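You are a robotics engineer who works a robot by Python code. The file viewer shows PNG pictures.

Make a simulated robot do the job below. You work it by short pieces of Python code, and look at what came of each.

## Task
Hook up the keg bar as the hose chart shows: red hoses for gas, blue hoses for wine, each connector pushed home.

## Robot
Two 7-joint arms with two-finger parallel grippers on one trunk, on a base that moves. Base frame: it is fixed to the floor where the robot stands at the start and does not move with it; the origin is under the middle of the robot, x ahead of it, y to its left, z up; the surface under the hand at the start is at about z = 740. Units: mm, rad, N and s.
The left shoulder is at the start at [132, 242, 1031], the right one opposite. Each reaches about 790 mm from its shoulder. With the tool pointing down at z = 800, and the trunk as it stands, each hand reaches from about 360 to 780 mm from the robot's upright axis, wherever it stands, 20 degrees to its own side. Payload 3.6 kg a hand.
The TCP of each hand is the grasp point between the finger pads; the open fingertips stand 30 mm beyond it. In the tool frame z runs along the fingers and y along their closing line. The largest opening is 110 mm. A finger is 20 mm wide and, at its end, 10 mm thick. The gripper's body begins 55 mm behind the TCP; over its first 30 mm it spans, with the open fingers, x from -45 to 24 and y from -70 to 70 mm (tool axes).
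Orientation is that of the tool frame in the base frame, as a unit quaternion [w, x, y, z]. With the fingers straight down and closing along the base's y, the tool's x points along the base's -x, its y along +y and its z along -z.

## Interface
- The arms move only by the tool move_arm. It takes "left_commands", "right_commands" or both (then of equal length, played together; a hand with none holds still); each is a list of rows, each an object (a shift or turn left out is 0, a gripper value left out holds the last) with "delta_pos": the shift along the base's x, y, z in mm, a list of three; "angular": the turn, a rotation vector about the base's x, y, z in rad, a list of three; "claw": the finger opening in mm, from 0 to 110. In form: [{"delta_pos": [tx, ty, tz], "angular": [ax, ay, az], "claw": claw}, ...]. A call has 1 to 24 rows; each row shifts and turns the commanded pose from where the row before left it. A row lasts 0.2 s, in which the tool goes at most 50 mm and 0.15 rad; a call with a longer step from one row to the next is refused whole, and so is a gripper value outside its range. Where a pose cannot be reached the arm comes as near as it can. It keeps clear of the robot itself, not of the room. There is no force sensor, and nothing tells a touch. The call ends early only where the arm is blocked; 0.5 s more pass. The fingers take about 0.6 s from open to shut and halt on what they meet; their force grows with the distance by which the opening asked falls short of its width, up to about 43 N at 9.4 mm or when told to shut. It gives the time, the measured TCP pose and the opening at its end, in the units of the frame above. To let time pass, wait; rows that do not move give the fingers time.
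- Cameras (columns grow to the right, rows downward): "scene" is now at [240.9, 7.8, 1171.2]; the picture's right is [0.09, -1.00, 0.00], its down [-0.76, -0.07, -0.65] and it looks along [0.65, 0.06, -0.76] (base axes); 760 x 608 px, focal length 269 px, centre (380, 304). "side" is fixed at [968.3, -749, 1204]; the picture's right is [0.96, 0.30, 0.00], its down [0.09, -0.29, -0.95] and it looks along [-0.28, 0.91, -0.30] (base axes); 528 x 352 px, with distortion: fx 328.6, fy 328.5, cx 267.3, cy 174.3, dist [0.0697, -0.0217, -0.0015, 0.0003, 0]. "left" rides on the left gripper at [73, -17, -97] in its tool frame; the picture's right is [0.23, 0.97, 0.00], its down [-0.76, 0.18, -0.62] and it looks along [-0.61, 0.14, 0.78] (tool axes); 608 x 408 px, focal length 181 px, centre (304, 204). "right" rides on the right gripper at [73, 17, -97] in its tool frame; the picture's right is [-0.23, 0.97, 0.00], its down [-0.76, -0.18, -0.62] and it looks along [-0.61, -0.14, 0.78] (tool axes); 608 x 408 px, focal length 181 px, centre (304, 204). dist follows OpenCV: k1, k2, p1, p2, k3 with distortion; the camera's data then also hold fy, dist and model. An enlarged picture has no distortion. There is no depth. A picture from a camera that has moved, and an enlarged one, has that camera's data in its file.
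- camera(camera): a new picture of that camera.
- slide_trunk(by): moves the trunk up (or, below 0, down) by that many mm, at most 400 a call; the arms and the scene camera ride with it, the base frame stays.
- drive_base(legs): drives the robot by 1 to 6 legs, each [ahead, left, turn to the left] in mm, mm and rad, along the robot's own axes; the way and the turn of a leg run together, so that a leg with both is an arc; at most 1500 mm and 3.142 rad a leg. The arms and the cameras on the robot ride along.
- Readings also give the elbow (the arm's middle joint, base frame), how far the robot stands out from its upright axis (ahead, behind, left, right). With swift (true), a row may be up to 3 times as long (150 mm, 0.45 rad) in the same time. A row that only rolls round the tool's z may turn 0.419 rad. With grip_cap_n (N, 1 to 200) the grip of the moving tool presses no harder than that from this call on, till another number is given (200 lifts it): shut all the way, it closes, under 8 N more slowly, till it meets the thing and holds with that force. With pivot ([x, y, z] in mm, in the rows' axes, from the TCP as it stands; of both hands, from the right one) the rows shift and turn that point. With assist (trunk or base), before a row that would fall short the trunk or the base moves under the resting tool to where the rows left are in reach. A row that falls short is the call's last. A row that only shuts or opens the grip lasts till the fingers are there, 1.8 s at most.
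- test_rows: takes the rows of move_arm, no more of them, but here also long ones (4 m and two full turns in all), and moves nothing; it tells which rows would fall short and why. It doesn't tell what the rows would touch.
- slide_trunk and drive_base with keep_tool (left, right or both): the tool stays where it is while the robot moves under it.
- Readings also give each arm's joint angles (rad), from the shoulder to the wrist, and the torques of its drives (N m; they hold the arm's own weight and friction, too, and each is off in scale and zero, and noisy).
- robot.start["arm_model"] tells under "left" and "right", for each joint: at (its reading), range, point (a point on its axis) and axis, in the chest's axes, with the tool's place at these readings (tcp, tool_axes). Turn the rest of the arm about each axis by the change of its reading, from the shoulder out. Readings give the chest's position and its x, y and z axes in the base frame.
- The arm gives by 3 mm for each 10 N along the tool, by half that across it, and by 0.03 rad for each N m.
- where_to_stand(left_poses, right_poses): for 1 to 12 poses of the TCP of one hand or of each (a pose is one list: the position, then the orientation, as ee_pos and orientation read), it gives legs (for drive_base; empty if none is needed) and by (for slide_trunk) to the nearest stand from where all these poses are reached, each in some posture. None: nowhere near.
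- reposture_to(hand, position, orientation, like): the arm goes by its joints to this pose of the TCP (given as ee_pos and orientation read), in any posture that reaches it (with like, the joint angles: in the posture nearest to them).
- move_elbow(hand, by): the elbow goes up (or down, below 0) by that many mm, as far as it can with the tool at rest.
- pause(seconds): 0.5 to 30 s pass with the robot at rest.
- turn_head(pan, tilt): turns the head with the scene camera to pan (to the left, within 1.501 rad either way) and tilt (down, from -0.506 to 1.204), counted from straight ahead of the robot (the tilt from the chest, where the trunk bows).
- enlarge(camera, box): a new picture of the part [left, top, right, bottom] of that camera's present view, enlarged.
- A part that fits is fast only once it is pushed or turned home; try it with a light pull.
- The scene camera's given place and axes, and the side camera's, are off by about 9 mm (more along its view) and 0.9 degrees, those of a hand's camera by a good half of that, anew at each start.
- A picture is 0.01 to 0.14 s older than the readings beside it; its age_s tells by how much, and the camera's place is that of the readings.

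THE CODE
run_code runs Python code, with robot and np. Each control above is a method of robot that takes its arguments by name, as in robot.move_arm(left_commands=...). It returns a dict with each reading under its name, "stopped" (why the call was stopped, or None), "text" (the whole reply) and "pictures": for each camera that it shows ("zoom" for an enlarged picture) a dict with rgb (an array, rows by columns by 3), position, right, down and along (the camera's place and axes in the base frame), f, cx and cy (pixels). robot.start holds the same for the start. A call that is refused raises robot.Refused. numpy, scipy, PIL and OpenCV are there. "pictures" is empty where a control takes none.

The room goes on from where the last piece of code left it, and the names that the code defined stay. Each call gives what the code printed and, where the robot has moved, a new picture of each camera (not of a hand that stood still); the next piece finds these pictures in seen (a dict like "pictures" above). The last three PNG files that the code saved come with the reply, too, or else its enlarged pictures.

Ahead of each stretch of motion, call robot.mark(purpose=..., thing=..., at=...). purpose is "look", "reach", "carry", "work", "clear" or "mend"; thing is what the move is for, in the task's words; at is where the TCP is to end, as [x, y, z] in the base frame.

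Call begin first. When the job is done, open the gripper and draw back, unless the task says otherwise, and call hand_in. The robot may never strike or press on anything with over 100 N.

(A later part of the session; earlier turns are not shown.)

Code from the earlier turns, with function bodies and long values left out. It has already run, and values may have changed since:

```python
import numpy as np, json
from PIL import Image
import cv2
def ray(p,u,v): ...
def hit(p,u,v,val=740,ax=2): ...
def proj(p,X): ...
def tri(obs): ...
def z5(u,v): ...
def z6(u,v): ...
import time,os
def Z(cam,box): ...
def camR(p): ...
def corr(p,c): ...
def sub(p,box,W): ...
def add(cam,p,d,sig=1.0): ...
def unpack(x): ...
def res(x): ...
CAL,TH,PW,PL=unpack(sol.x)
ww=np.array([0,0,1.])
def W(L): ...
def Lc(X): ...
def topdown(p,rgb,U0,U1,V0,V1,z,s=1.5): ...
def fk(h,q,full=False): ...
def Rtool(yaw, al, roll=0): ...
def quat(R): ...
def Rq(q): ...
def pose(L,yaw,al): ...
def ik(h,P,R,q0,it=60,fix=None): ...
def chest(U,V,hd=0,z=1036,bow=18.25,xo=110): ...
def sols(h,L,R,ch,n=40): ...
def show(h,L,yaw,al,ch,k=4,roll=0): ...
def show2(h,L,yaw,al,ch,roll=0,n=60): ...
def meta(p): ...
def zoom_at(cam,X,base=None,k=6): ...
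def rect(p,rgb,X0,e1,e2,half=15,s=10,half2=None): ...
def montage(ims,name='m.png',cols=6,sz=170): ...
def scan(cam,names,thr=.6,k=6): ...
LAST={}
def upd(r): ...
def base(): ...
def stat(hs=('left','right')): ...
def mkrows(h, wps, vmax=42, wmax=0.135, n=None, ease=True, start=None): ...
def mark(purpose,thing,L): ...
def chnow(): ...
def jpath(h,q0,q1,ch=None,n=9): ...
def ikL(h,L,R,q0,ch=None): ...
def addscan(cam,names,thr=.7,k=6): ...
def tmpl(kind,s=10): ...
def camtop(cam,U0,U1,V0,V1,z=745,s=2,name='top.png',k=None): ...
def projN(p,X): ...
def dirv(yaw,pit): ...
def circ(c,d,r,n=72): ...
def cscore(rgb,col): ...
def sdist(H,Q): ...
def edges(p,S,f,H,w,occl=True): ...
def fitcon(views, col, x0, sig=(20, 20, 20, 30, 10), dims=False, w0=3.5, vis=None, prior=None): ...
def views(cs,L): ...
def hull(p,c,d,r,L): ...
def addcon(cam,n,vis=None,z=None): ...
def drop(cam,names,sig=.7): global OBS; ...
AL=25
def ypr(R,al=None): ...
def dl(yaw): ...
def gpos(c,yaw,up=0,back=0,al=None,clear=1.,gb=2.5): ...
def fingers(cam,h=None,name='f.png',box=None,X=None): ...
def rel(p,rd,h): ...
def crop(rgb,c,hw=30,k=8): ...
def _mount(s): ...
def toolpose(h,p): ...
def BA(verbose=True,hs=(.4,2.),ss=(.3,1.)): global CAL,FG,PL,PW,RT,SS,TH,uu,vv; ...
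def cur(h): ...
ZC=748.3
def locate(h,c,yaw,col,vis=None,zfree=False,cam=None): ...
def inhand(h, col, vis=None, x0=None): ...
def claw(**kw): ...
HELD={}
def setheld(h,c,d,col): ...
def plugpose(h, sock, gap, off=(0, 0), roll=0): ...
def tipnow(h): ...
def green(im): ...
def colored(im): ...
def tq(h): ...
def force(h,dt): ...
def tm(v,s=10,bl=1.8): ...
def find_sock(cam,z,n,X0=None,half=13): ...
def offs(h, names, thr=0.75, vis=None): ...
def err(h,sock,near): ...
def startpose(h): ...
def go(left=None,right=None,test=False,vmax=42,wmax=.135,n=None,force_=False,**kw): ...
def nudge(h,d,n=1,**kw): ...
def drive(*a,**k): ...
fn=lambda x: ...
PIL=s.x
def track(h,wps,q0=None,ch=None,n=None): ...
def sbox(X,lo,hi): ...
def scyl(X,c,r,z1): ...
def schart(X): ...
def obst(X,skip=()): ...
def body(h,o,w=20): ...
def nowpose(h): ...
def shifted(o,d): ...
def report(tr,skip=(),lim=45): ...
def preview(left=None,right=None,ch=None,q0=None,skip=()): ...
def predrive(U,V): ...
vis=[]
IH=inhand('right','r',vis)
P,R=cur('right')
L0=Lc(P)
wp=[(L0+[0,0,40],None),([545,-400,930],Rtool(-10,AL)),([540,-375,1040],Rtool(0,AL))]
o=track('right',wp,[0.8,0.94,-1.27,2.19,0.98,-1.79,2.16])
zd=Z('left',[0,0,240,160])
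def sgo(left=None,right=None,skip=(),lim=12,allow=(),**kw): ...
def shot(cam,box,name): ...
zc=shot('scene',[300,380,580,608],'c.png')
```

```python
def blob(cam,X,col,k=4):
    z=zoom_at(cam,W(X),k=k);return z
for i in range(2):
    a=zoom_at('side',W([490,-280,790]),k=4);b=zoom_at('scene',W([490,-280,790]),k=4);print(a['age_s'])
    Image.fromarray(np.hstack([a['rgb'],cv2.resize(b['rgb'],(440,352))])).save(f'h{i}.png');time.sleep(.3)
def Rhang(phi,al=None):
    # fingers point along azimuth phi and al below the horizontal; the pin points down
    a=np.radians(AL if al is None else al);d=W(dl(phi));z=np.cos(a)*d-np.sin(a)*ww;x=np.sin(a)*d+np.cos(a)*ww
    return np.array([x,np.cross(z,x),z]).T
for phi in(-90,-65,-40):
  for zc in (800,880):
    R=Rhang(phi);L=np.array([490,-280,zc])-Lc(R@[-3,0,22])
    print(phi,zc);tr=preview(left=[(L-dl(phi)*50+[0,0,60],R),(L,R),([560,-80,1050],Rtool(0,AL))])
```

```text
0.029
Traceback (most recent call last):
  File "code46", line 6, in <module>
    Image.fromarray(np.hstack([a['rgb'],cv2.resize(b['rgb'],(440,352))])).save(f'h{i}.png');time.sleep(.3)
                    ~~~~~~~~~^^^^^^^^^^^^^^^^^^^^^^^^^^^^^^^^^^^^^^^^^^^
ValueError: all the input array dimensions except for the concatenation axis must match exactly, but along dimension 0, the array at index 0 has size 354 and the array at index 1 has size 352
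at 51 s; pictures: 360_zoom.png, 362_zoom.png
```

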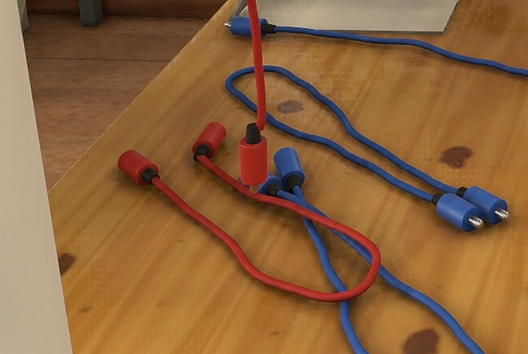

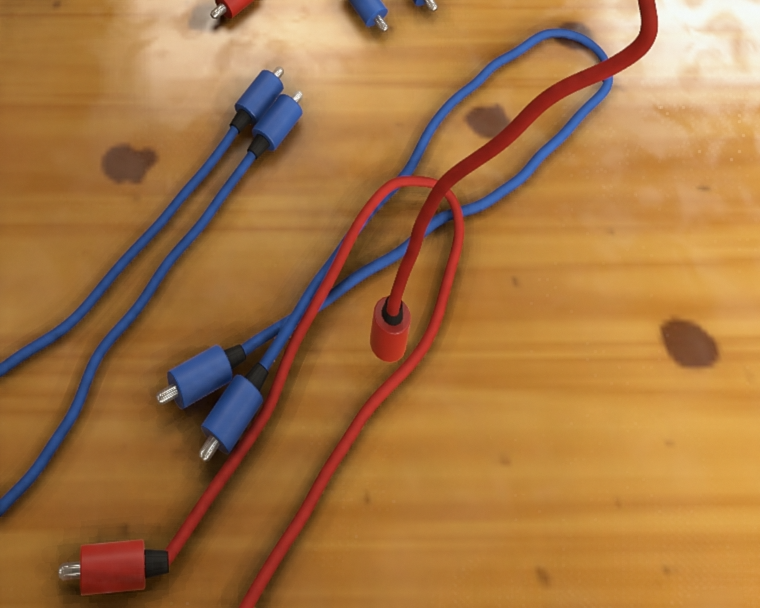

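```python
ch1=chest(124,-100,z=1155,bow=10.3,xo=64)
wr=[([685,-85,1222],Rtool(15,AL)),([655,-135,1150],Rtool(20,AL)),([560,-320,1030],Rtool(20,AL))]
o=track('right',wr,None,ch1);print(o[-1]['q'].round(2).tolist(),o[-1]['el'],all(t['ok'] for t in o))
wl=[([540,-100,950],Rtool(45,AL),36),(gpos([600,-120,ZC],53,up=24,back=10),Rtool(53,AL)),(gpos([600,-120,ZC],53),None)]
ol=track('left',wl,None,ch1);print(ol[-1]['q'].round(2).tolist(),ol[-1]['el'],all(t['ok'] for t in ol))
report(dict(left=[shifted(nowpose('left'),np.array([0,100,0]))]*len(o),right=o));report(dict(left=ol,right=[o[-1]]*len(ol)))
```

```text
[1.24, 0.98, -0.78, 2.36, 2.02, -2.16, 1.59] [ 384.9 -588.5 1076.5] True
[1.55, -0.19, -2.05, 1.26, -2.44, 1.73, -1.15] [ 500.1   57.6 1079.1] True
clearance {'arms': (80, 3)} of 24
clearance {'arms': (48, 23), ('left', 'chart'): (16, 'fore', 29), ('left', 'table'): (3, 'finger', 29)} of 30
at 51 s; pictures: none, as the robot has not moved
```

```python
mark('carry','red hose, free end onto the table',[560,-320,1030])
r=drive(125,-100)
r=sgo(right=wr,vmax=26);stat()
r=upd(robot.pause(seconds=.5)) if False else None
zb=shot('side',[100,150,310,310],'b.png');zs=camtop('scene',320,760,-480,60,z=747,s=1.6,name='top.png')
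```

```text
clearance {} of 24
left tcp [ 447.1   29.7 1305.6] yaw/pitch/roll [ -0.1 -24.8  -0. ] w 109.8 elbow [ 378.   282.  1373.1] q [2.67, 0.57, -1.51, 1.74, -1.64, 2.48, -2.74]
right tcp [ 558.5 -321.3 1029.6] yaw/pitch/roll [20.  -0.2 -0.1] w 13.9 elbow [ 384.1 -589.2 1078.4] q [1.25, 0.99, -0.78, 2.37, 2.03, -2.15, 1.58]
base [ 124.8 -102.4   -0.1] chest [ 188.2 -100.  1156.4] t 59.3 stopped None
at 60 s; pictures: scene, right, left, side, b.png, top.png
```

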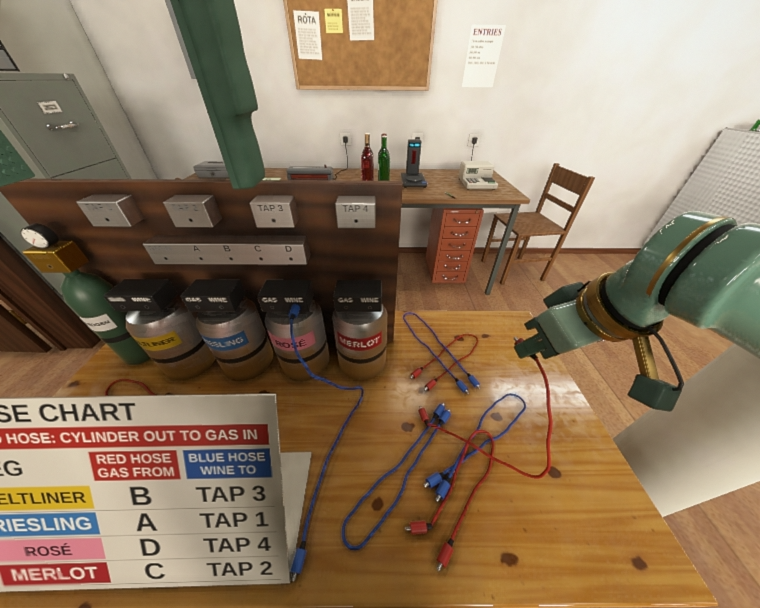

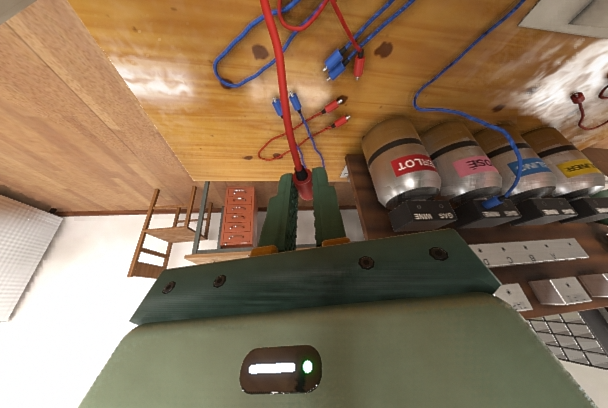

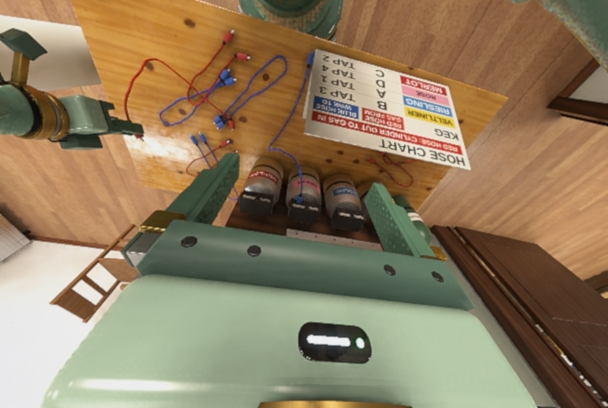

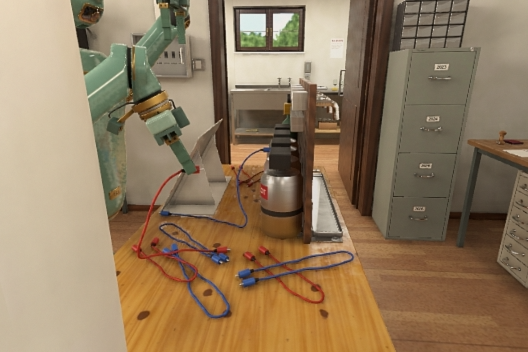

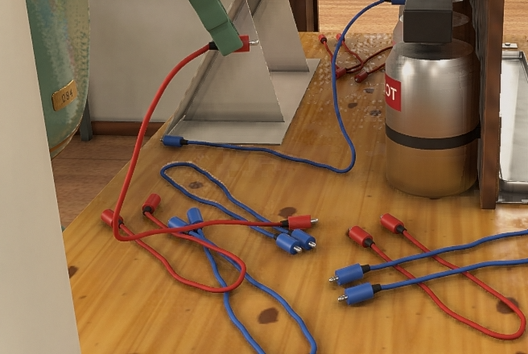

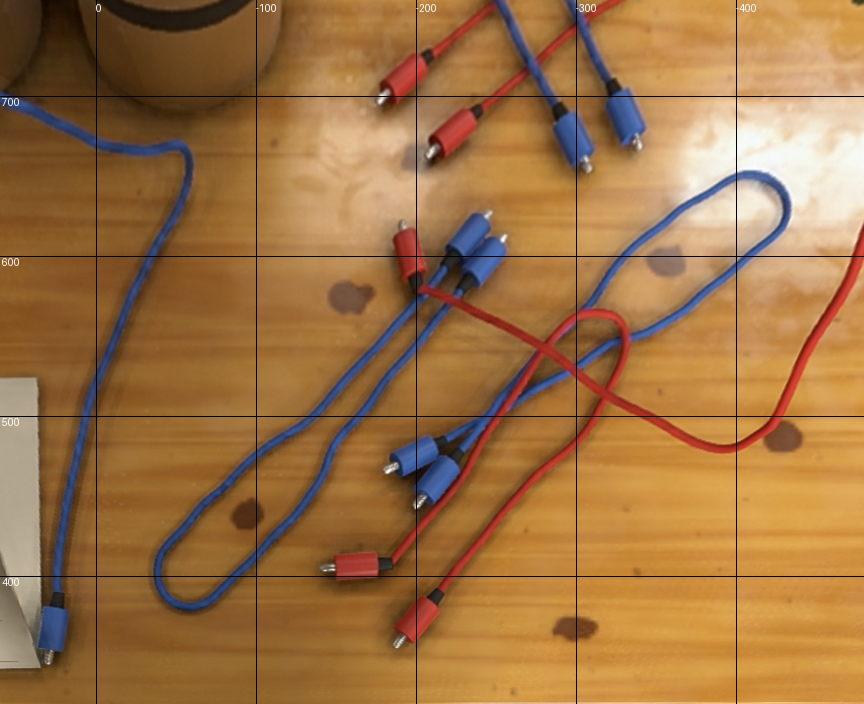

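```python
mark('carry','red hose, free end clear of the blue one',[578,-270,1030])
r=sgo(right=[([578,-270,1030],None)],vmax=16);stat(['right'])
zb=shot('side',[100,150,310,310],'b.png');zs=camtop('scene',480,760,-380,0,z=748,s=2,name='top.png')
```

```text
clearance {} of 3
right tcp [ 577.  -270.6 1029.4] yaw/pitch/roll [20.  -0.3 -0.1] w 13.9 elbow [ 430.1 -552.1 1078.1] q [1.36, 0.8, -0.94, 2.29, 1.99, -2.21, 1.72]
base [ 124.8 -102.4   -0.1] chest [ 188.3 -100.  1156.4] t 61.0 stopped None
at 61 s; pictures: scene, right, side, b.png, top.png
```

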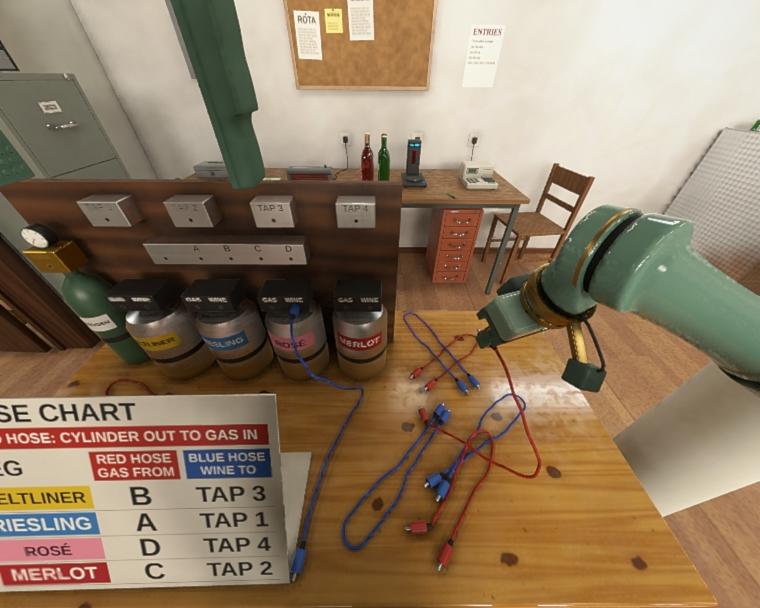

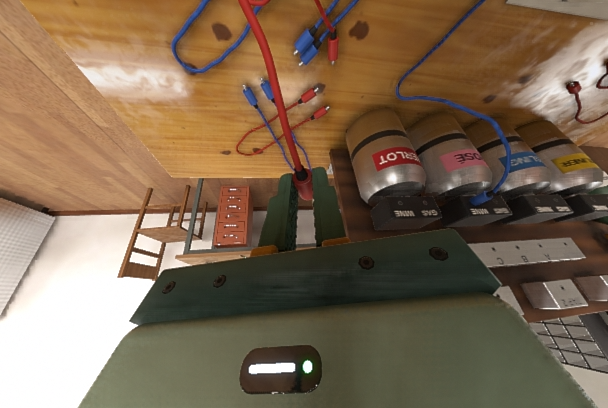

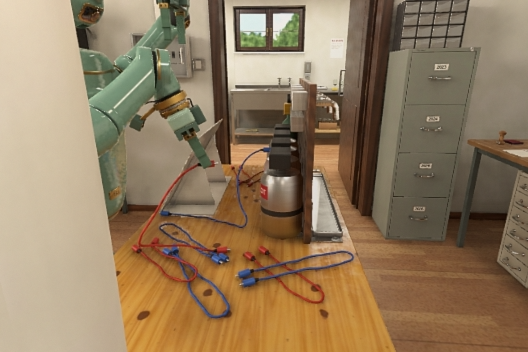

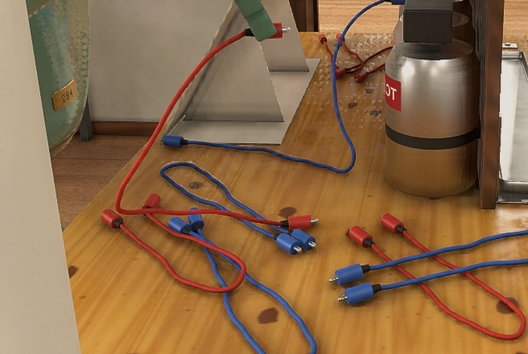

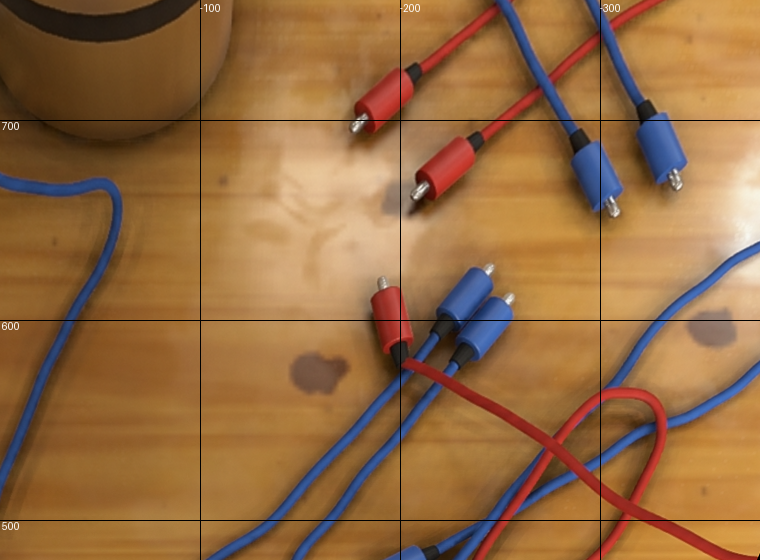

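```python
vis=[];xe=fitcon(views(['scene','side'],[602,-196,ZC]),'r',[602,-196,ZC,12,0],vis=vis);print(xe);montage(vis,cols=3,sz=340)
wr=[([562,-315,1030],None)]
wl=[([520,-60,1130],Rtool(8,AL),40),([560,-170,900],Rtool(xe[3],AL),24),(gpos(xe,xe[3],up=24,back=0),Rtool(xe[3],AL),21)]
tr=preview(left=wl+[(gpos(xe,xe[3]),None)],right=wr)
for t in tr['left'][::3]: print(t['P'],t['el'],t['q'].round(2).tolist())
```

```text
[ 599.5 -195.8  748.3   14.1   -1. ]
left ok True end q [1.53, -0.25, -2.05, 1.3, -2.56, 1.52, -1.55] elbow [ 493.1   39.3 1075.1] margin 0.15 j 2 min|q6| 1.52
right ok True end q [1.27, 0.96, -0.82, 2.36, 2.01, -2.15, 1.59] elbow [ 389.7 -586.  1081.1] margin 0.16 j 4 min|q6| 2.15
clearance {'arms': (23, 24), ('left', 'chart'): (18, 'fore', 30), ('left', 'table'): (3, 'finger', 30)} of 31
[ 453.1   22.7 1290.1] [ 385.5  282.8 1369. ] [2.62, 0.56, -1.48, 1.79, -1.65, 2.41, -2.64]
[ 473.4   -2.5 1241.4] [ 412.5  271.9 1351.2] [2.5, 0.52, -1.44, 1.92, -1.72, 2.22, -2.38]
[ 493.8  -27.6 1192.7] [ 436.7  253.1 1335.5] [2.41, 0.46, -1.47, 2.03, -1.85, 2.08, -2.16]
[ 514.1  -52.8 1144. ] [ 458.7  226.2 1320.3] [2.33, 0.37, -1.54, 2.09, -2.02, 1.99, -1.95]
[ 526.5  -77.8 1092.9] [ 480.6  195.5 1297. ] [2.24, 0.27, -1.62, 2.09, -2.14, 1.92, -1.8]
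[ 535.5 -102.7 1040.8] [ 498.5  164.1 1267.1] [2.13, 0.16, -1.7, 2.04, -2.25, 1.87, -1.69]
[ 544.6 -127.6  988.6] [ 510.2  132.7 1233.6] [2.03, 0.06, -1.78, 1.95, -2.34, 1.82, -1.61]
[ 553.6 -152.5  936.5] [ 515.2  102.  1197. ] [1.92, -0.04, -1.86, 1.82, -2.41, 1.77, -1.56]
[ 564.1 -174.6  883.6] [ 513.6   75.2 1157.9] [1.8, -0.13, -1.93, 1.66, -2.47, 1.71, -1.53]
[ 577.9 -190.1  828.9] [ 506.5   55.5 1116.8] [1.67, -0.19, -1.99, 1.48, -2.52, 1.62, -1.54]
[ 586.  -199.2  772.7] [ 493.1   39.3 1075.1] [1.53, -0.25, -2.05, 1.3, -2.56, 1.52, -1.55]
at 61 s; pictures: m.png
```

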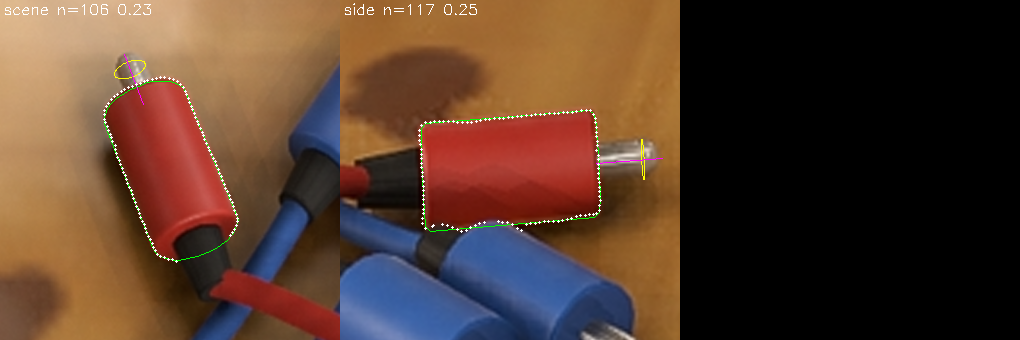

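```python
for q,e,m in sorted([t for t in sols('left',gpos(xe,xe[3]),Rtool(xe[3],AL),chnow(),80) if t[0][5]>0 and t[0][2]<0],key=lambda t:t[1][2]): print(q.round(2).tolist(),e,round(m,2))
wr=[([590,-305,1035],Rtool(50,AL))]
for wl in ([([520,-60,1130],Rtool(8,AL),40),([560,-170,900],Rtool(xe[3],AL),24),(gpos(xe,xe[3],up=24),Rtool(xe[3],AL),21)],
           [([470,-40,1050],Rtool(8,AL),40),([520,-160,870],Rtool(xe[3],AL),24),(gpos(xe,xe[3],up=24),Rtool(xe[3],AL),21)],
           [([620,-60,1150],Rtool(8,AL),40),([600,-170,900],Rtool(xe[3],AL),24),(gpos(xe,xe[3],up=24),Rtool(xe[3],AL),21)]):
    tr=preview(left=wl+[(gpos(xe,xe[3]),None)],right=wr)
```

```text
[0.54, -0.4, -0.8, 1.3, 2.09, 1.99, -2.74] [324.9   0.5 899.2] 0.0
[0.82, -0.22, -1.17, 1.3, 2.51, 2.07, -2.44] [394.8  46.4 920.7] 0.18
[0.88, -0.2, -1.25, 1.3, 2.62, 2.06, -2.37] [408.6  52.5 930. ] 0.2
[0.89, -0.2, -1.26, 1.3, 2.63, 2.06, -2.35] [410.4  53.2 931.3] 0.2
[1.35, -0.18, -1.83, 1.3, -2.86, 1.72, -1.76] [ 483.    56.6 1030.5] 0.0
[1.38, -0.19, -1.86, 1.3, -2.81, 1.69, -1.72] [ 485.3   54.5 1037.4] 0.05
[1.4, -0.2, -1.89, 1.3, -2.78, 1.67, -1.7] [ 486.9   52.8 1042.5] 0.09
[1.64, -0.32, -2.2, 1.3, -2.35, 1.36, -1.43] [ 492.9   21.7 1105.2] 0.08
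left ok True end q [1.53, -0.25, -2.05, 1.3, -2.56, 1.52, -1.55] elbow [ 493.1   39.3 1075.1] margin 0.15 j 2 min|q6| 1.52
right ok True end q [1.15, 0.86, -0.63, 2.15, 2.13, -2.14, 0.92] elbow [ 399.5 -567.1 1051.1] margin 0.23 j 4 min|q6| 2.13
clearance {'arms': (32, 18), ('left', 'chart'): (18, 'fore', 30), ('left', 'table'): (3, 'finger', 30)} of 31
left ok True end q [1.54, -0.26, -2.06, 1.3, -2.54, 1.51, -1.54] elbow [ 493.4   38.  1077.6] margin 0.13 j 4 min|q6| 1.51
right ok True end q [1.15, 0.86, -0.63, 2.15, 2.13, -2.14, 0.92] elbow [ 399.5 -567.1 1051.1] margin 0.23 j 4 min|q6| 2.13
clearance {'arms': (67, 29), ('left', 'chart'): (20, 'fore', 30), ('left', 'table'): (3, 'finger', 30)} of 31
left ok True end q [1.5, -0.24, -2.01, 1.3, -2.61, 1.56, -1.58] elbow [ 492.2   42.9 1067.5] margin 0.17 j 2 min|q6| 1.56
right ok True end q [1.15, 0.86, -0.63, 2.15, 2.13, -2.14, 0.92] elbow [ 399.5 -567.1 1051.1] margin 0.23 j 4 min|q6| 2.13
clearance {'arms': (21, 25), ('left', 'chart'): (10, 'fore', 32), ('left', 'table'): (3, 'finger', 32)} of 33
at 61 s; pictures: none, as the robot has not moved
```

```python
mark('reach','red hose, second connector',gpos(xe,xe[3]))
r=sgo(left=[([470,-45,1050],Rtool(8,AL),40),([520,-160,870],Rtool(xe[3],AL),24),(gpos(xe,xe[3],up=24),Rtool(xe[3],AL),21)],right=wr);stat()
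vis=[];xe2=locate('left',xe[:3],xe[3],'r',vis);xb=locate('left',[612,-232,ZC],-40,'b',vis);print(xe2,xb);montage(vis,cols=3,sz=340)
zf2=fingers('left');zb=shot('side',[130,60,290,220],'b.png')
```

```text
clearance {'arms': (66, 29), ('left', 'table'): (27, 'finger', 29), ('left', 'chart'): (36, 'fore', 29)} of 30
left tcp [ 584.6 -197.6  797.5] yaw/pitch/roll [14.1 -0.2  0. ] w 21.1 elbow [ 500.1   43.6 1094.9] q [1.6, -0.24, -2.04, 1.37, -2.51, 1.54, -1.54]
right tcp [ 588.8 -304.5 1035.2] yaw/pitch/roll [49.9 -0.1  0.2] w 13.9 elbow [ 399.2 -568.4 1051.4] q [1.16, 0.86, -0.63, 2.16, 2.14, -2.14, 0.93]
base [ 124.8 -102.4   -0.1] chest [ 188.3 -100.  1156.5] t 65.4 stopped None
[ 600.7 -195.   748.3   13.6    0. ] [ 610.7 -231.8  748.3  -39.6    0. ]
at 66 s; pictures: scene, right, left, side, m.png, f.png, b.png
```

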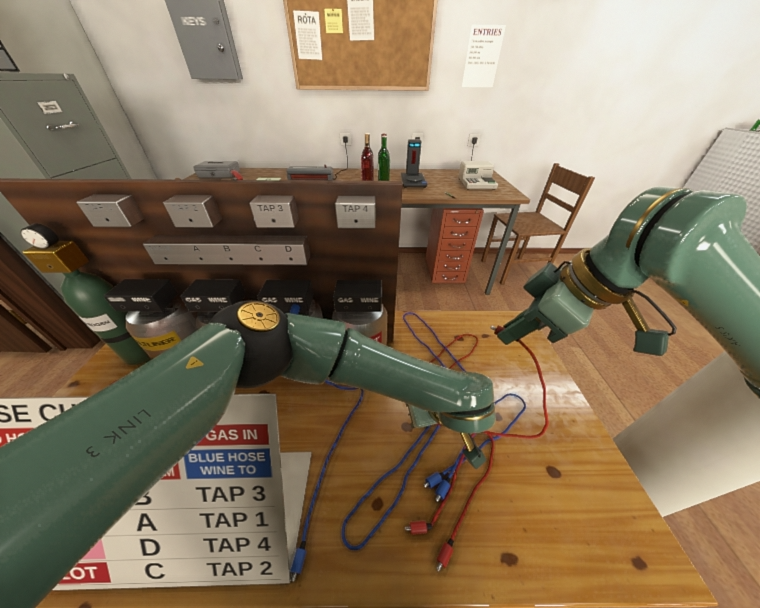

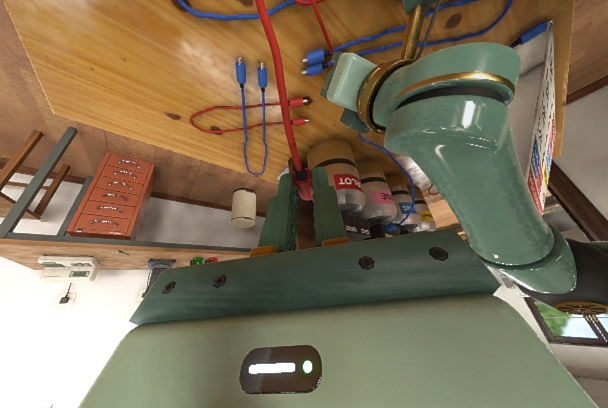

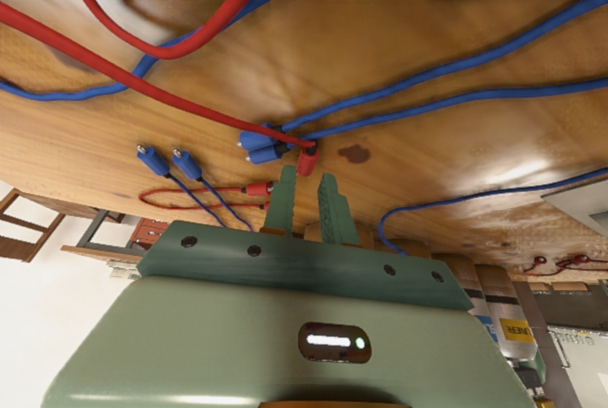

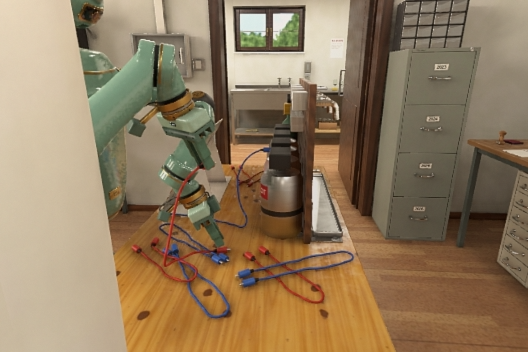

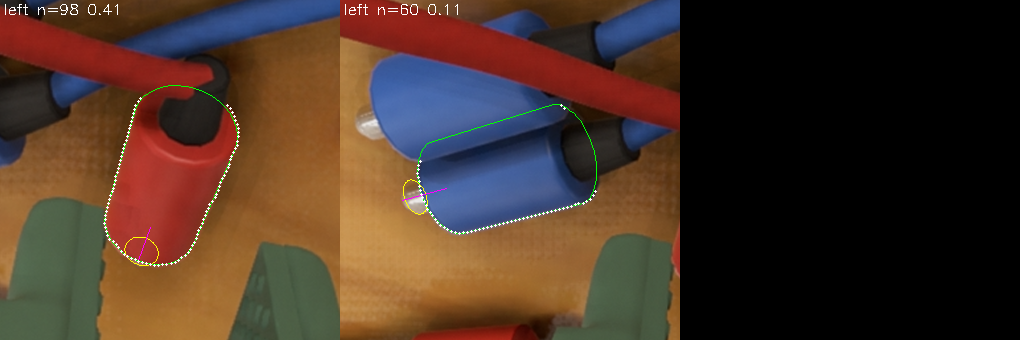

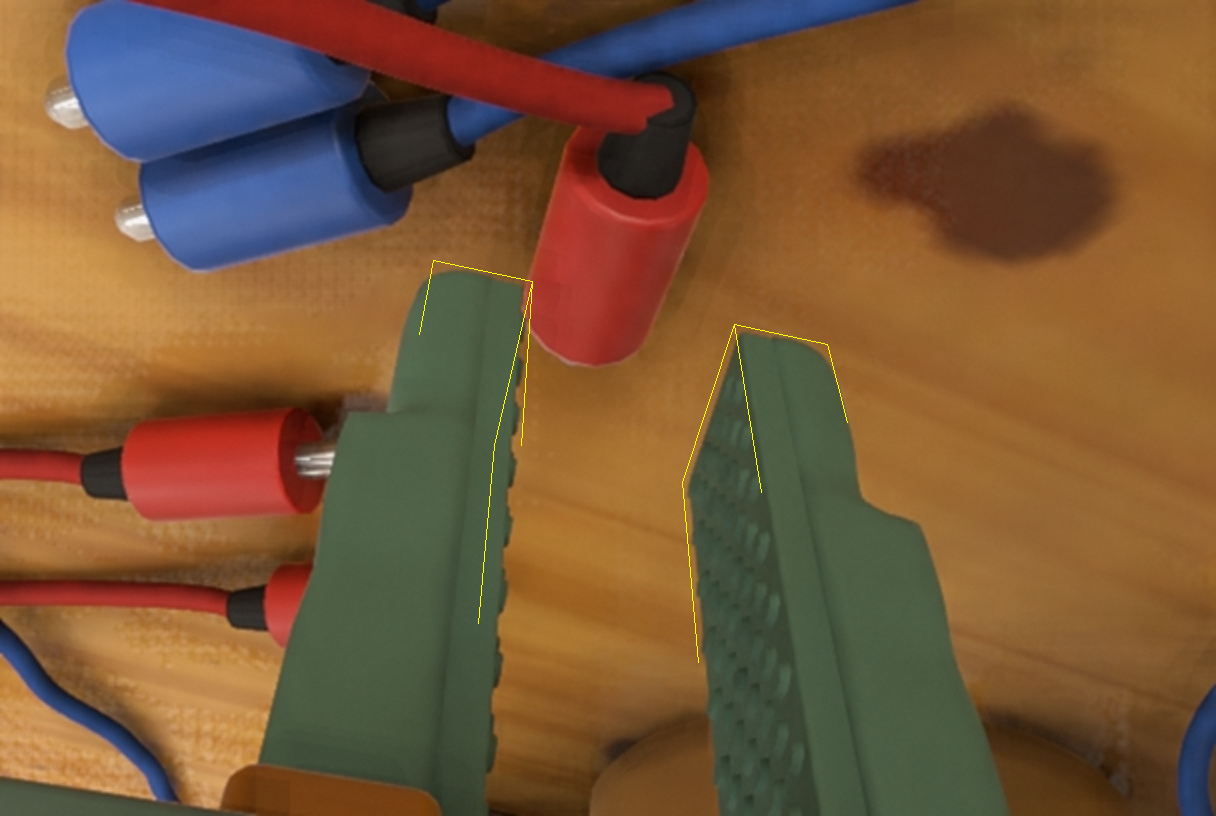

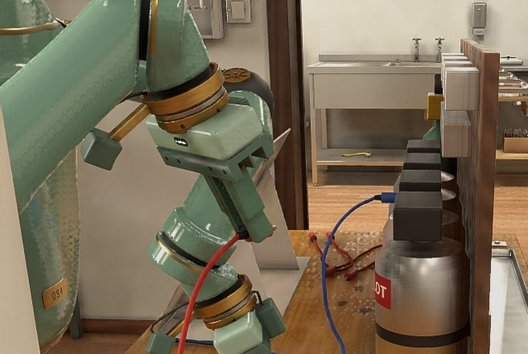

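```python
r=sgo(left=[(gpos(xe2,xe2[3],up=12,back=-5),Rtool(xe2[3],AL),21),(gpos(xe2,xe2[3],back=-5),None),(gpos(xe2,xe2[3],back=-.5),None)],vmax=9);stat(['left']);print('target',gpos(xe2,xe2[3]))
P,R=cur('left');za=zoom_at('left',P+R@[0,0,28]);Image.fromarray(za['rgb']).save('a.png')
if Lc(P)[2]<774.6:
    r=claw(left=0);vis=[];IH=inhand('left','r',vis);print(LAST['left_gripper_width']);setheld('left',*IH,'r');montage(vis,cols=3,sz=340)
    za=zoom_at('left',P+R@[0,0,28]);Image.fromarray(za['rgb']).save('b.png')
```

```text
clearance {('left', 'chart'): (20, 'fore', 1), ('left', 'table'): (3, 'finger', 1), 'arms': (69, 0)} of 2
left tcp [ 588.5 -197.8  773.1] yaw/pitch/roll [13.7  0.3 -0.1] w 21.1 elbow [ 494.5   39.8 1078.5] q [1.55, -0.25, -2.07, 1.31, -2.54, 1.5, -1.54]
base [ 124.8 -102.4   -0.1] chest [ 188.3 -100.  1156.5] t 67.0 stopped None
target [ 587.2 -198.3  772.7]
left in hand [1.73, 0.05, 27.7] tilt 25.7 skew -0.0
14.5
at 68 s; pictures: scene, left, side, a.png, m.png, b.png
```

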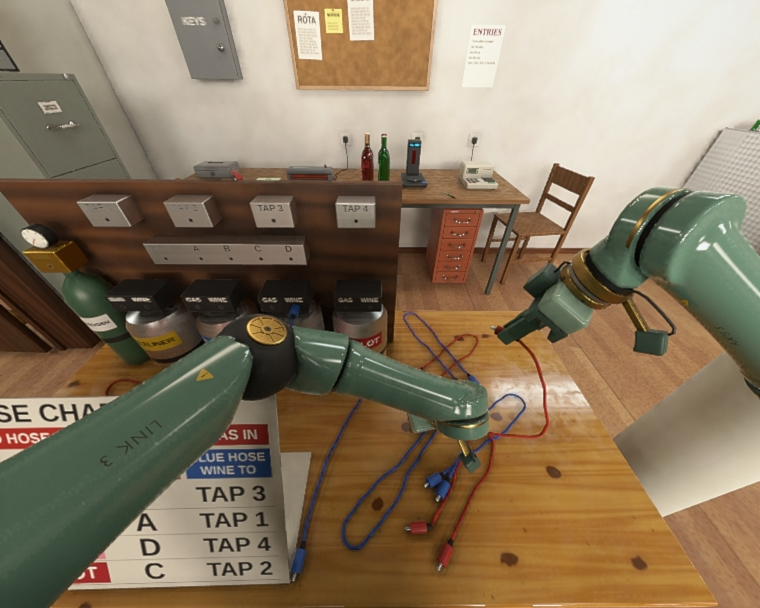

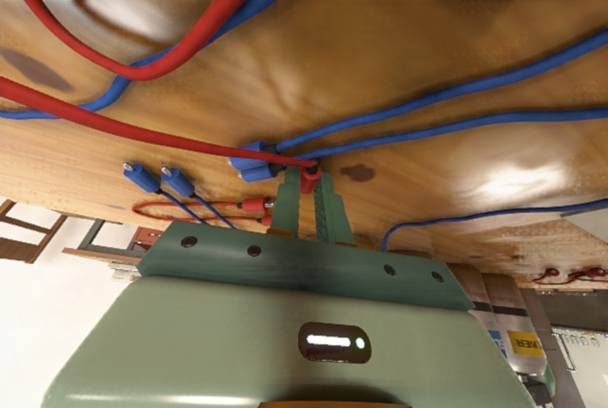

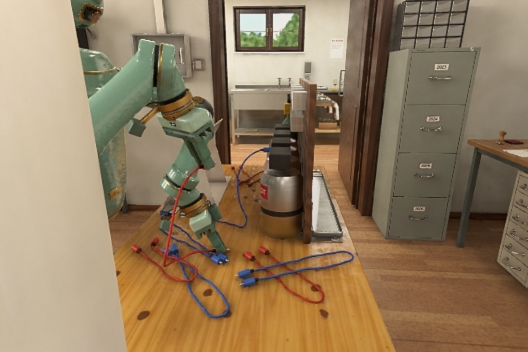

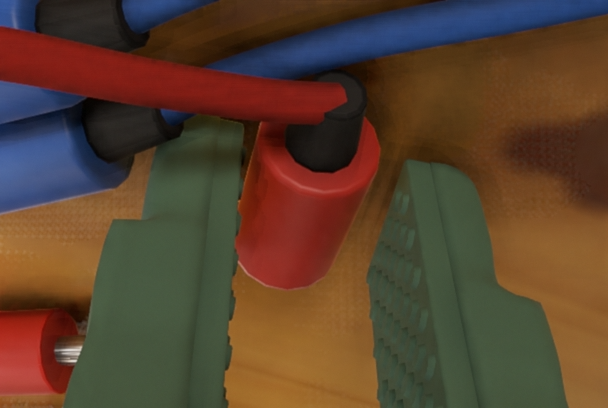

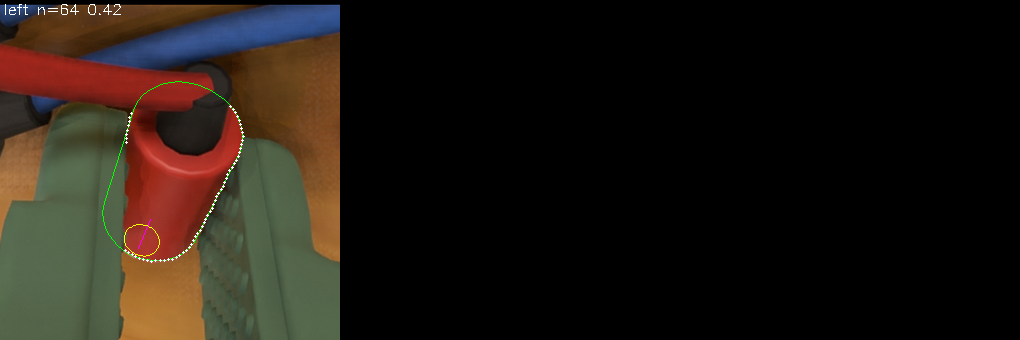

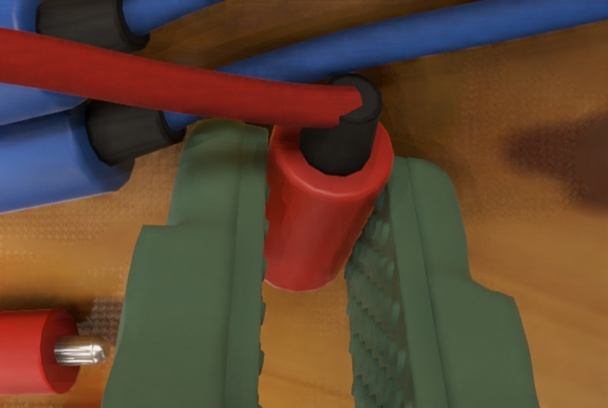

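```python
P,R=cur('left');L0=Lc(P)
wl=[(L0+[3,3,45],None),([615,-110,960],Rtool(5,AL)),([640,-10,1060],Rtool(0,AL))]
wr=[([600,-310,1060],Rtool(40,AL)),([640,-240,1085],Rtool(0,AL))]
mark('carry','red hose to Rosé GAS and outlet D',plugpose('left','RosG',20)[0])
r=sgo(left=wl,right=wr,vmax=36);stat()
o=predrive(125,30)
if all(v[0]>12 for v in o.values()):
    r=drive(125,30)
    L,R=plugpose('left','RosG',18);r=sgo(left=[(L+[-12,0,25],R),(L,R)],vmax=25);stat()
    vis=[];IH=inhand('left','r',vis,(HELD['left']['c'],HELD['left']['d']));e=tipnow('left')-PL['RosG']-offs('left',['RosG','RieW','RieG'],vis=vis);print(e)
    P,R=cur('left');zb=zoom_at('side',P+R@IH[0]);Image.fromarray(zb['rgb']).save('b.png');montage(vis,cols=4,sz=255)
```

```text
clearance {('left', 'chart'): (34, 'fore', 0), ('left', 'table'): (24, 'finger', 0), 'arms': (59, 7)} of 18
left tcp [ 637.9   -8.8 1060.2] yaw/pitch/roll [-0.1 -0.   0.2] w 14.5 elbow [ 472.2  262.3 1269.3] q [2.18, 0.5, -1.82, 1.93, -2.13, 1.6, -2.18]
right tcp [ 639.1 -239.6 1086. ] yaw/pitch/roll [ 0.3  0.2 -0.1] w 13.9 elbow [ 479.8 -496.1 1149.3] q [1.7, 0.61, -1.16, 1.97, 2.09, -2.3, 2.08]
base [ 124.8 -102.4   -0.1] chest [ 188.3 -100.  1156.7] t 70.2 stopped None
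clearance {} of 25
clearance {('left', 'keg'): (31, 'finger', 4), ('left', 'plugs'): (23, 'finger', 4), ('left', 'chart'): (35, 'cam', 4)} of 5
left tcp [666.2 118.7 985.1] yaw/pitch/roll [0.1 0.6 0.1] w 14.5 elbow [ 489.5  383.8 1223.1] q [2.03, 0.44, -1.9, 1.85, -2.26, 1.47, -2.09]
right tcp [ 640.2 -104.5 1086.3] yaw/pitch/roll [ 0.5  0.2 -0.1] w 13.9 elbow [ 479.1 -364.9 1154.8] q [1.7, 0.61, -1.16, 1.97, 2.09, -2.3, 2.08]
base [122.7  32.9   0.2] chest [ 188.5   33.3 1155.1] t 73.6 stopped None
left in hand [1.31, -0.17, 28.34] tilt 26.1 skew -2.0
RosG 0.69 [-0.2  0. ]; RieW 0.94 [0.4 0. ]; RieG 0.94 [0.8 0.1]
[-18.2  -1.4   0.3]
at 74 s; pictures: scene, right, left, side, b.png, m.png
```

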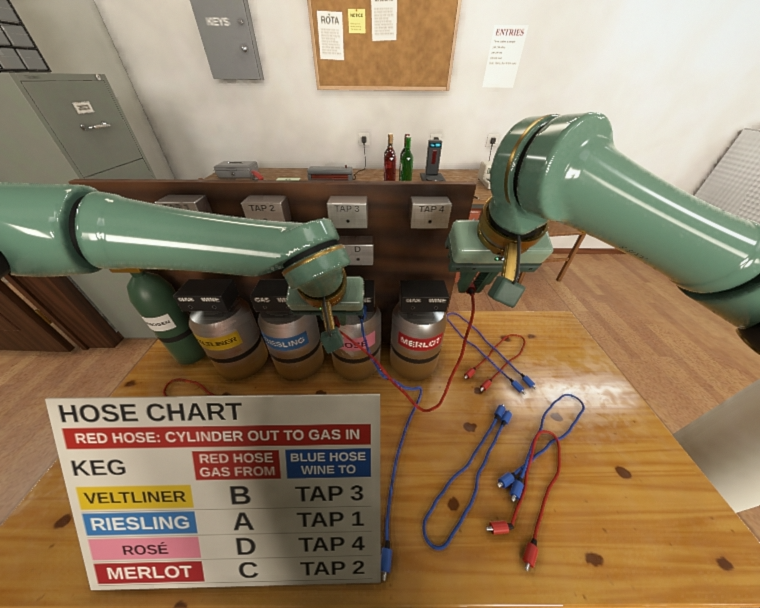

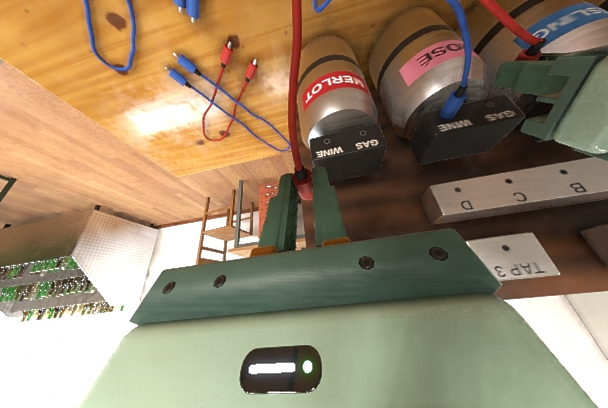

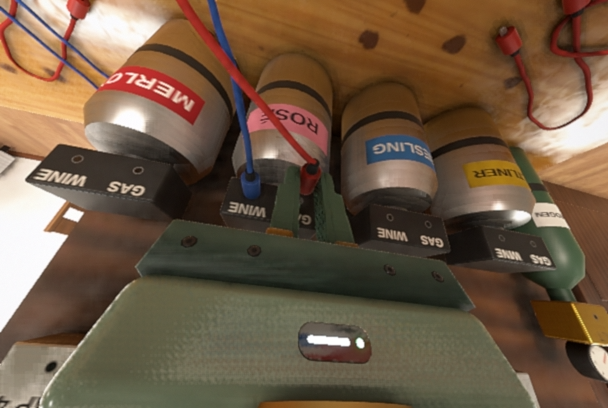

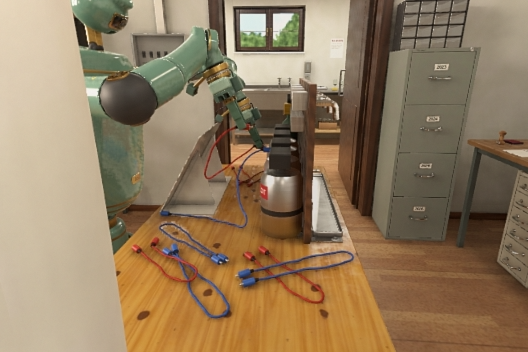

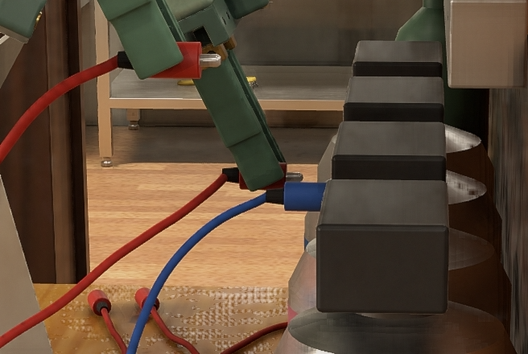

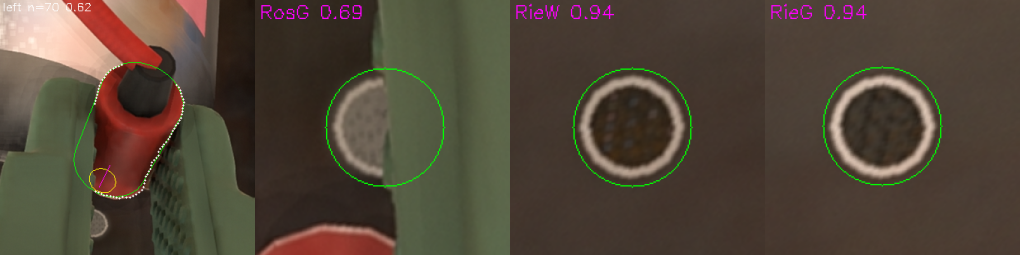

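```python
p=corr(zb,CAL['side']);tp=tipnow('left')
print('tip',tp,proj(p,W(tp)),'blue',proj(p,W(PL['RosW']-[20,0,0])))
P,R=cur('right');H=HELD['right'];print('right tip',proj(p,P+R@(H['c']+23*H['d'])))
im=np.hstack([crop(zb['rgb'],(285,187),30,8),crop(zb['rgb'],(200,60),30,8)]);Image.fromarray(im).save('a.png')
v=addscan('left',['RieW','RieG','VelW','VelG','MerW','MerG'],thr=.8);v=addscan('right',['MerW','MerG','D','C','B','T3'],thr=.8);BA()
```

```text
tip [699.6 118.9 959.3] [305.2 177.1] blue [296.5 197. ]
right tip [227.1  59.5]
left RieW 0.94 [-0.   0.4  0. ]
left RieG 0.94 [0.  0.8 0.1]
left VelW 0.97 [0.  1.7 0.1]
left VelG 0.97 [-0.   2.4  0.1]
left MerW 0.93 [ 0.  -1.  -0.1]
left MerG 0.94 [-0.  -0.8  0. ]
right MerW 0.94 [-0.   1.4  0.8]
right MerG 0.92 [-0.   1.4  0.7]
right D 0.96 [0.  1.5 0.7]
right C 0.97 [0.  1.7 0.6]
right B 0.98 [-0.   1.9  0.5]
right T3 0.98 [-0.   1.4  0.6]
cost 31.6 rms 0.28 finger rms 0.39 [ 9.5  0.9 29.6] th 13.65 states 17
scene [-6.2 -1.1 -9.9 -1.4  8.4 -2.8] +- [0.5 0.7 0.6 1.2 1.  0.9]
right [ 0.1 -2.  -2.  -5.5 -4.4 -0. ] +- [0.2 0.4 0.5 1.6 1.4 1. ]
left [-2.3  0.7 -6.5  1.5 -2.5 -1.7] +- [0.3 0.4 0.6 1.8 1.4 1.3]
side [ 0.5  4.1 -5.   4.3  3.1  1.6] +- [1.7 2.2 1.6 2.2 1.5 2. ]
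keg [717.4 959.4] +- [0.6 0.6] [-79.  -31.   71.  118.9 220.8 268.8 370.7 418.8]
man [ 777.5 1036.2] +- [0.7 0.6] [ 80.  139.9 199.9 259.9 329.9]
tap [ 777.4 1116.2] +- [0.7 0.6] [-54.8  94.9 244.8 394.6]
cyl [ 752.1 1032.4] +- [2.5 1.5] [539.3]
con z 748.4
at 74 s; pictures: a.png
```

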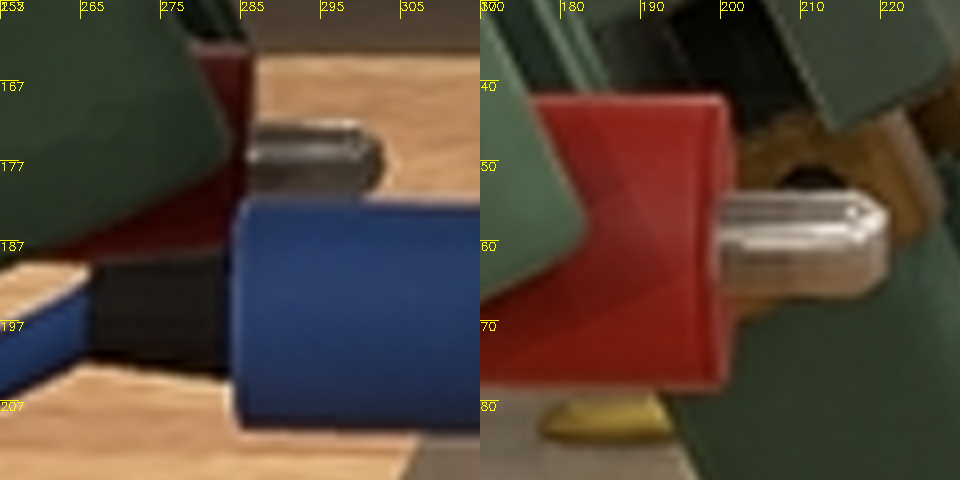

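```python
def mouth(h,sock,near,gap=2.,what='hose connector',off=(0,0)):
    mark('work',what,plugpose(h,sock,-10)[0])
    o=offs(h,near);L,R=plugpose(h,sock,gap,(o[1]+off[0],o[2]+off[1]));go(**{h:[(L,R)]},vmax=9)
    e=err(h,sock,near)-[0,off[0],off[1]]
    for i in range(2):
        if np.hypot(e[1],e[2])<.7: break
        nudge(h,[max(0,-e[0]-1.3),-e[1],-e[2]]);e=err(h,sock,near)-[0,off[0],off[1]]
    return e
TQ={}
def feel(h,sock,txt):
    d=tipnow(h)-PL[sock];F=force(h,tq(h)-TQ[h]);print(txt,'tip',d,'force',F,LAST['stopped'] or '');return d,F
def push(h,sock,e,over=5.5):
    TQ[h]=tq(h);nudge(h,[-e[0]+10+over,-e[1]*.7,-e[2]*.7],4);return feel(h,sock,'push')
def pull(h,sock,by=8.):
    nudge(h,[-by,0,0],2);return feel(h,sock,'pull')
def handshot(h,name='a.png',k=6):
    P,R=cur(h);z=zoom_at(h,P+R@[-8,0,28],k=k);Image.fromarray(z['rgb']).save(name);return z
e=mouth('left','RosG',['RieW','MerG'],what='red hose connector into Rosé GAS');za0=handshot('left','a0.png')
if np.hypot(e[1],e[2])<.8:
    d,F=push('left','RosG',e);za1=handshot('left','a1.png')
    if d[0]>9.2: d,F=pull('left','RosG')
zb=zoom_at('side',PW['RosG']);Image.fromarray(zb['rgb']).save('b.png')
```

```text
RieW 0.93 [-0.1 -0.1]; MerG 0.93 [-0.6 -0.1]
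RieW 0.94 [ 0.6 -0.6]; MerG 0.93 [-0.8 -0.5]
left RosG tip - socket [-2.3  0.3  0.7]
RieW 0.95 [ 0.7 -0.3]; MerG 0.92 [-0.8 -0.1]
left RosG tip - socket [-0.7  0.1  0.1]
push tip [10.4  0.6 -0.8] force [8.2 1.  0.8] 
pull tip [10.2 -0.2 -0.5] force [-7.9  2.3  3.3]
at 77 s; pictures: scene, left, side, a0.png, a1.png, b.png
```

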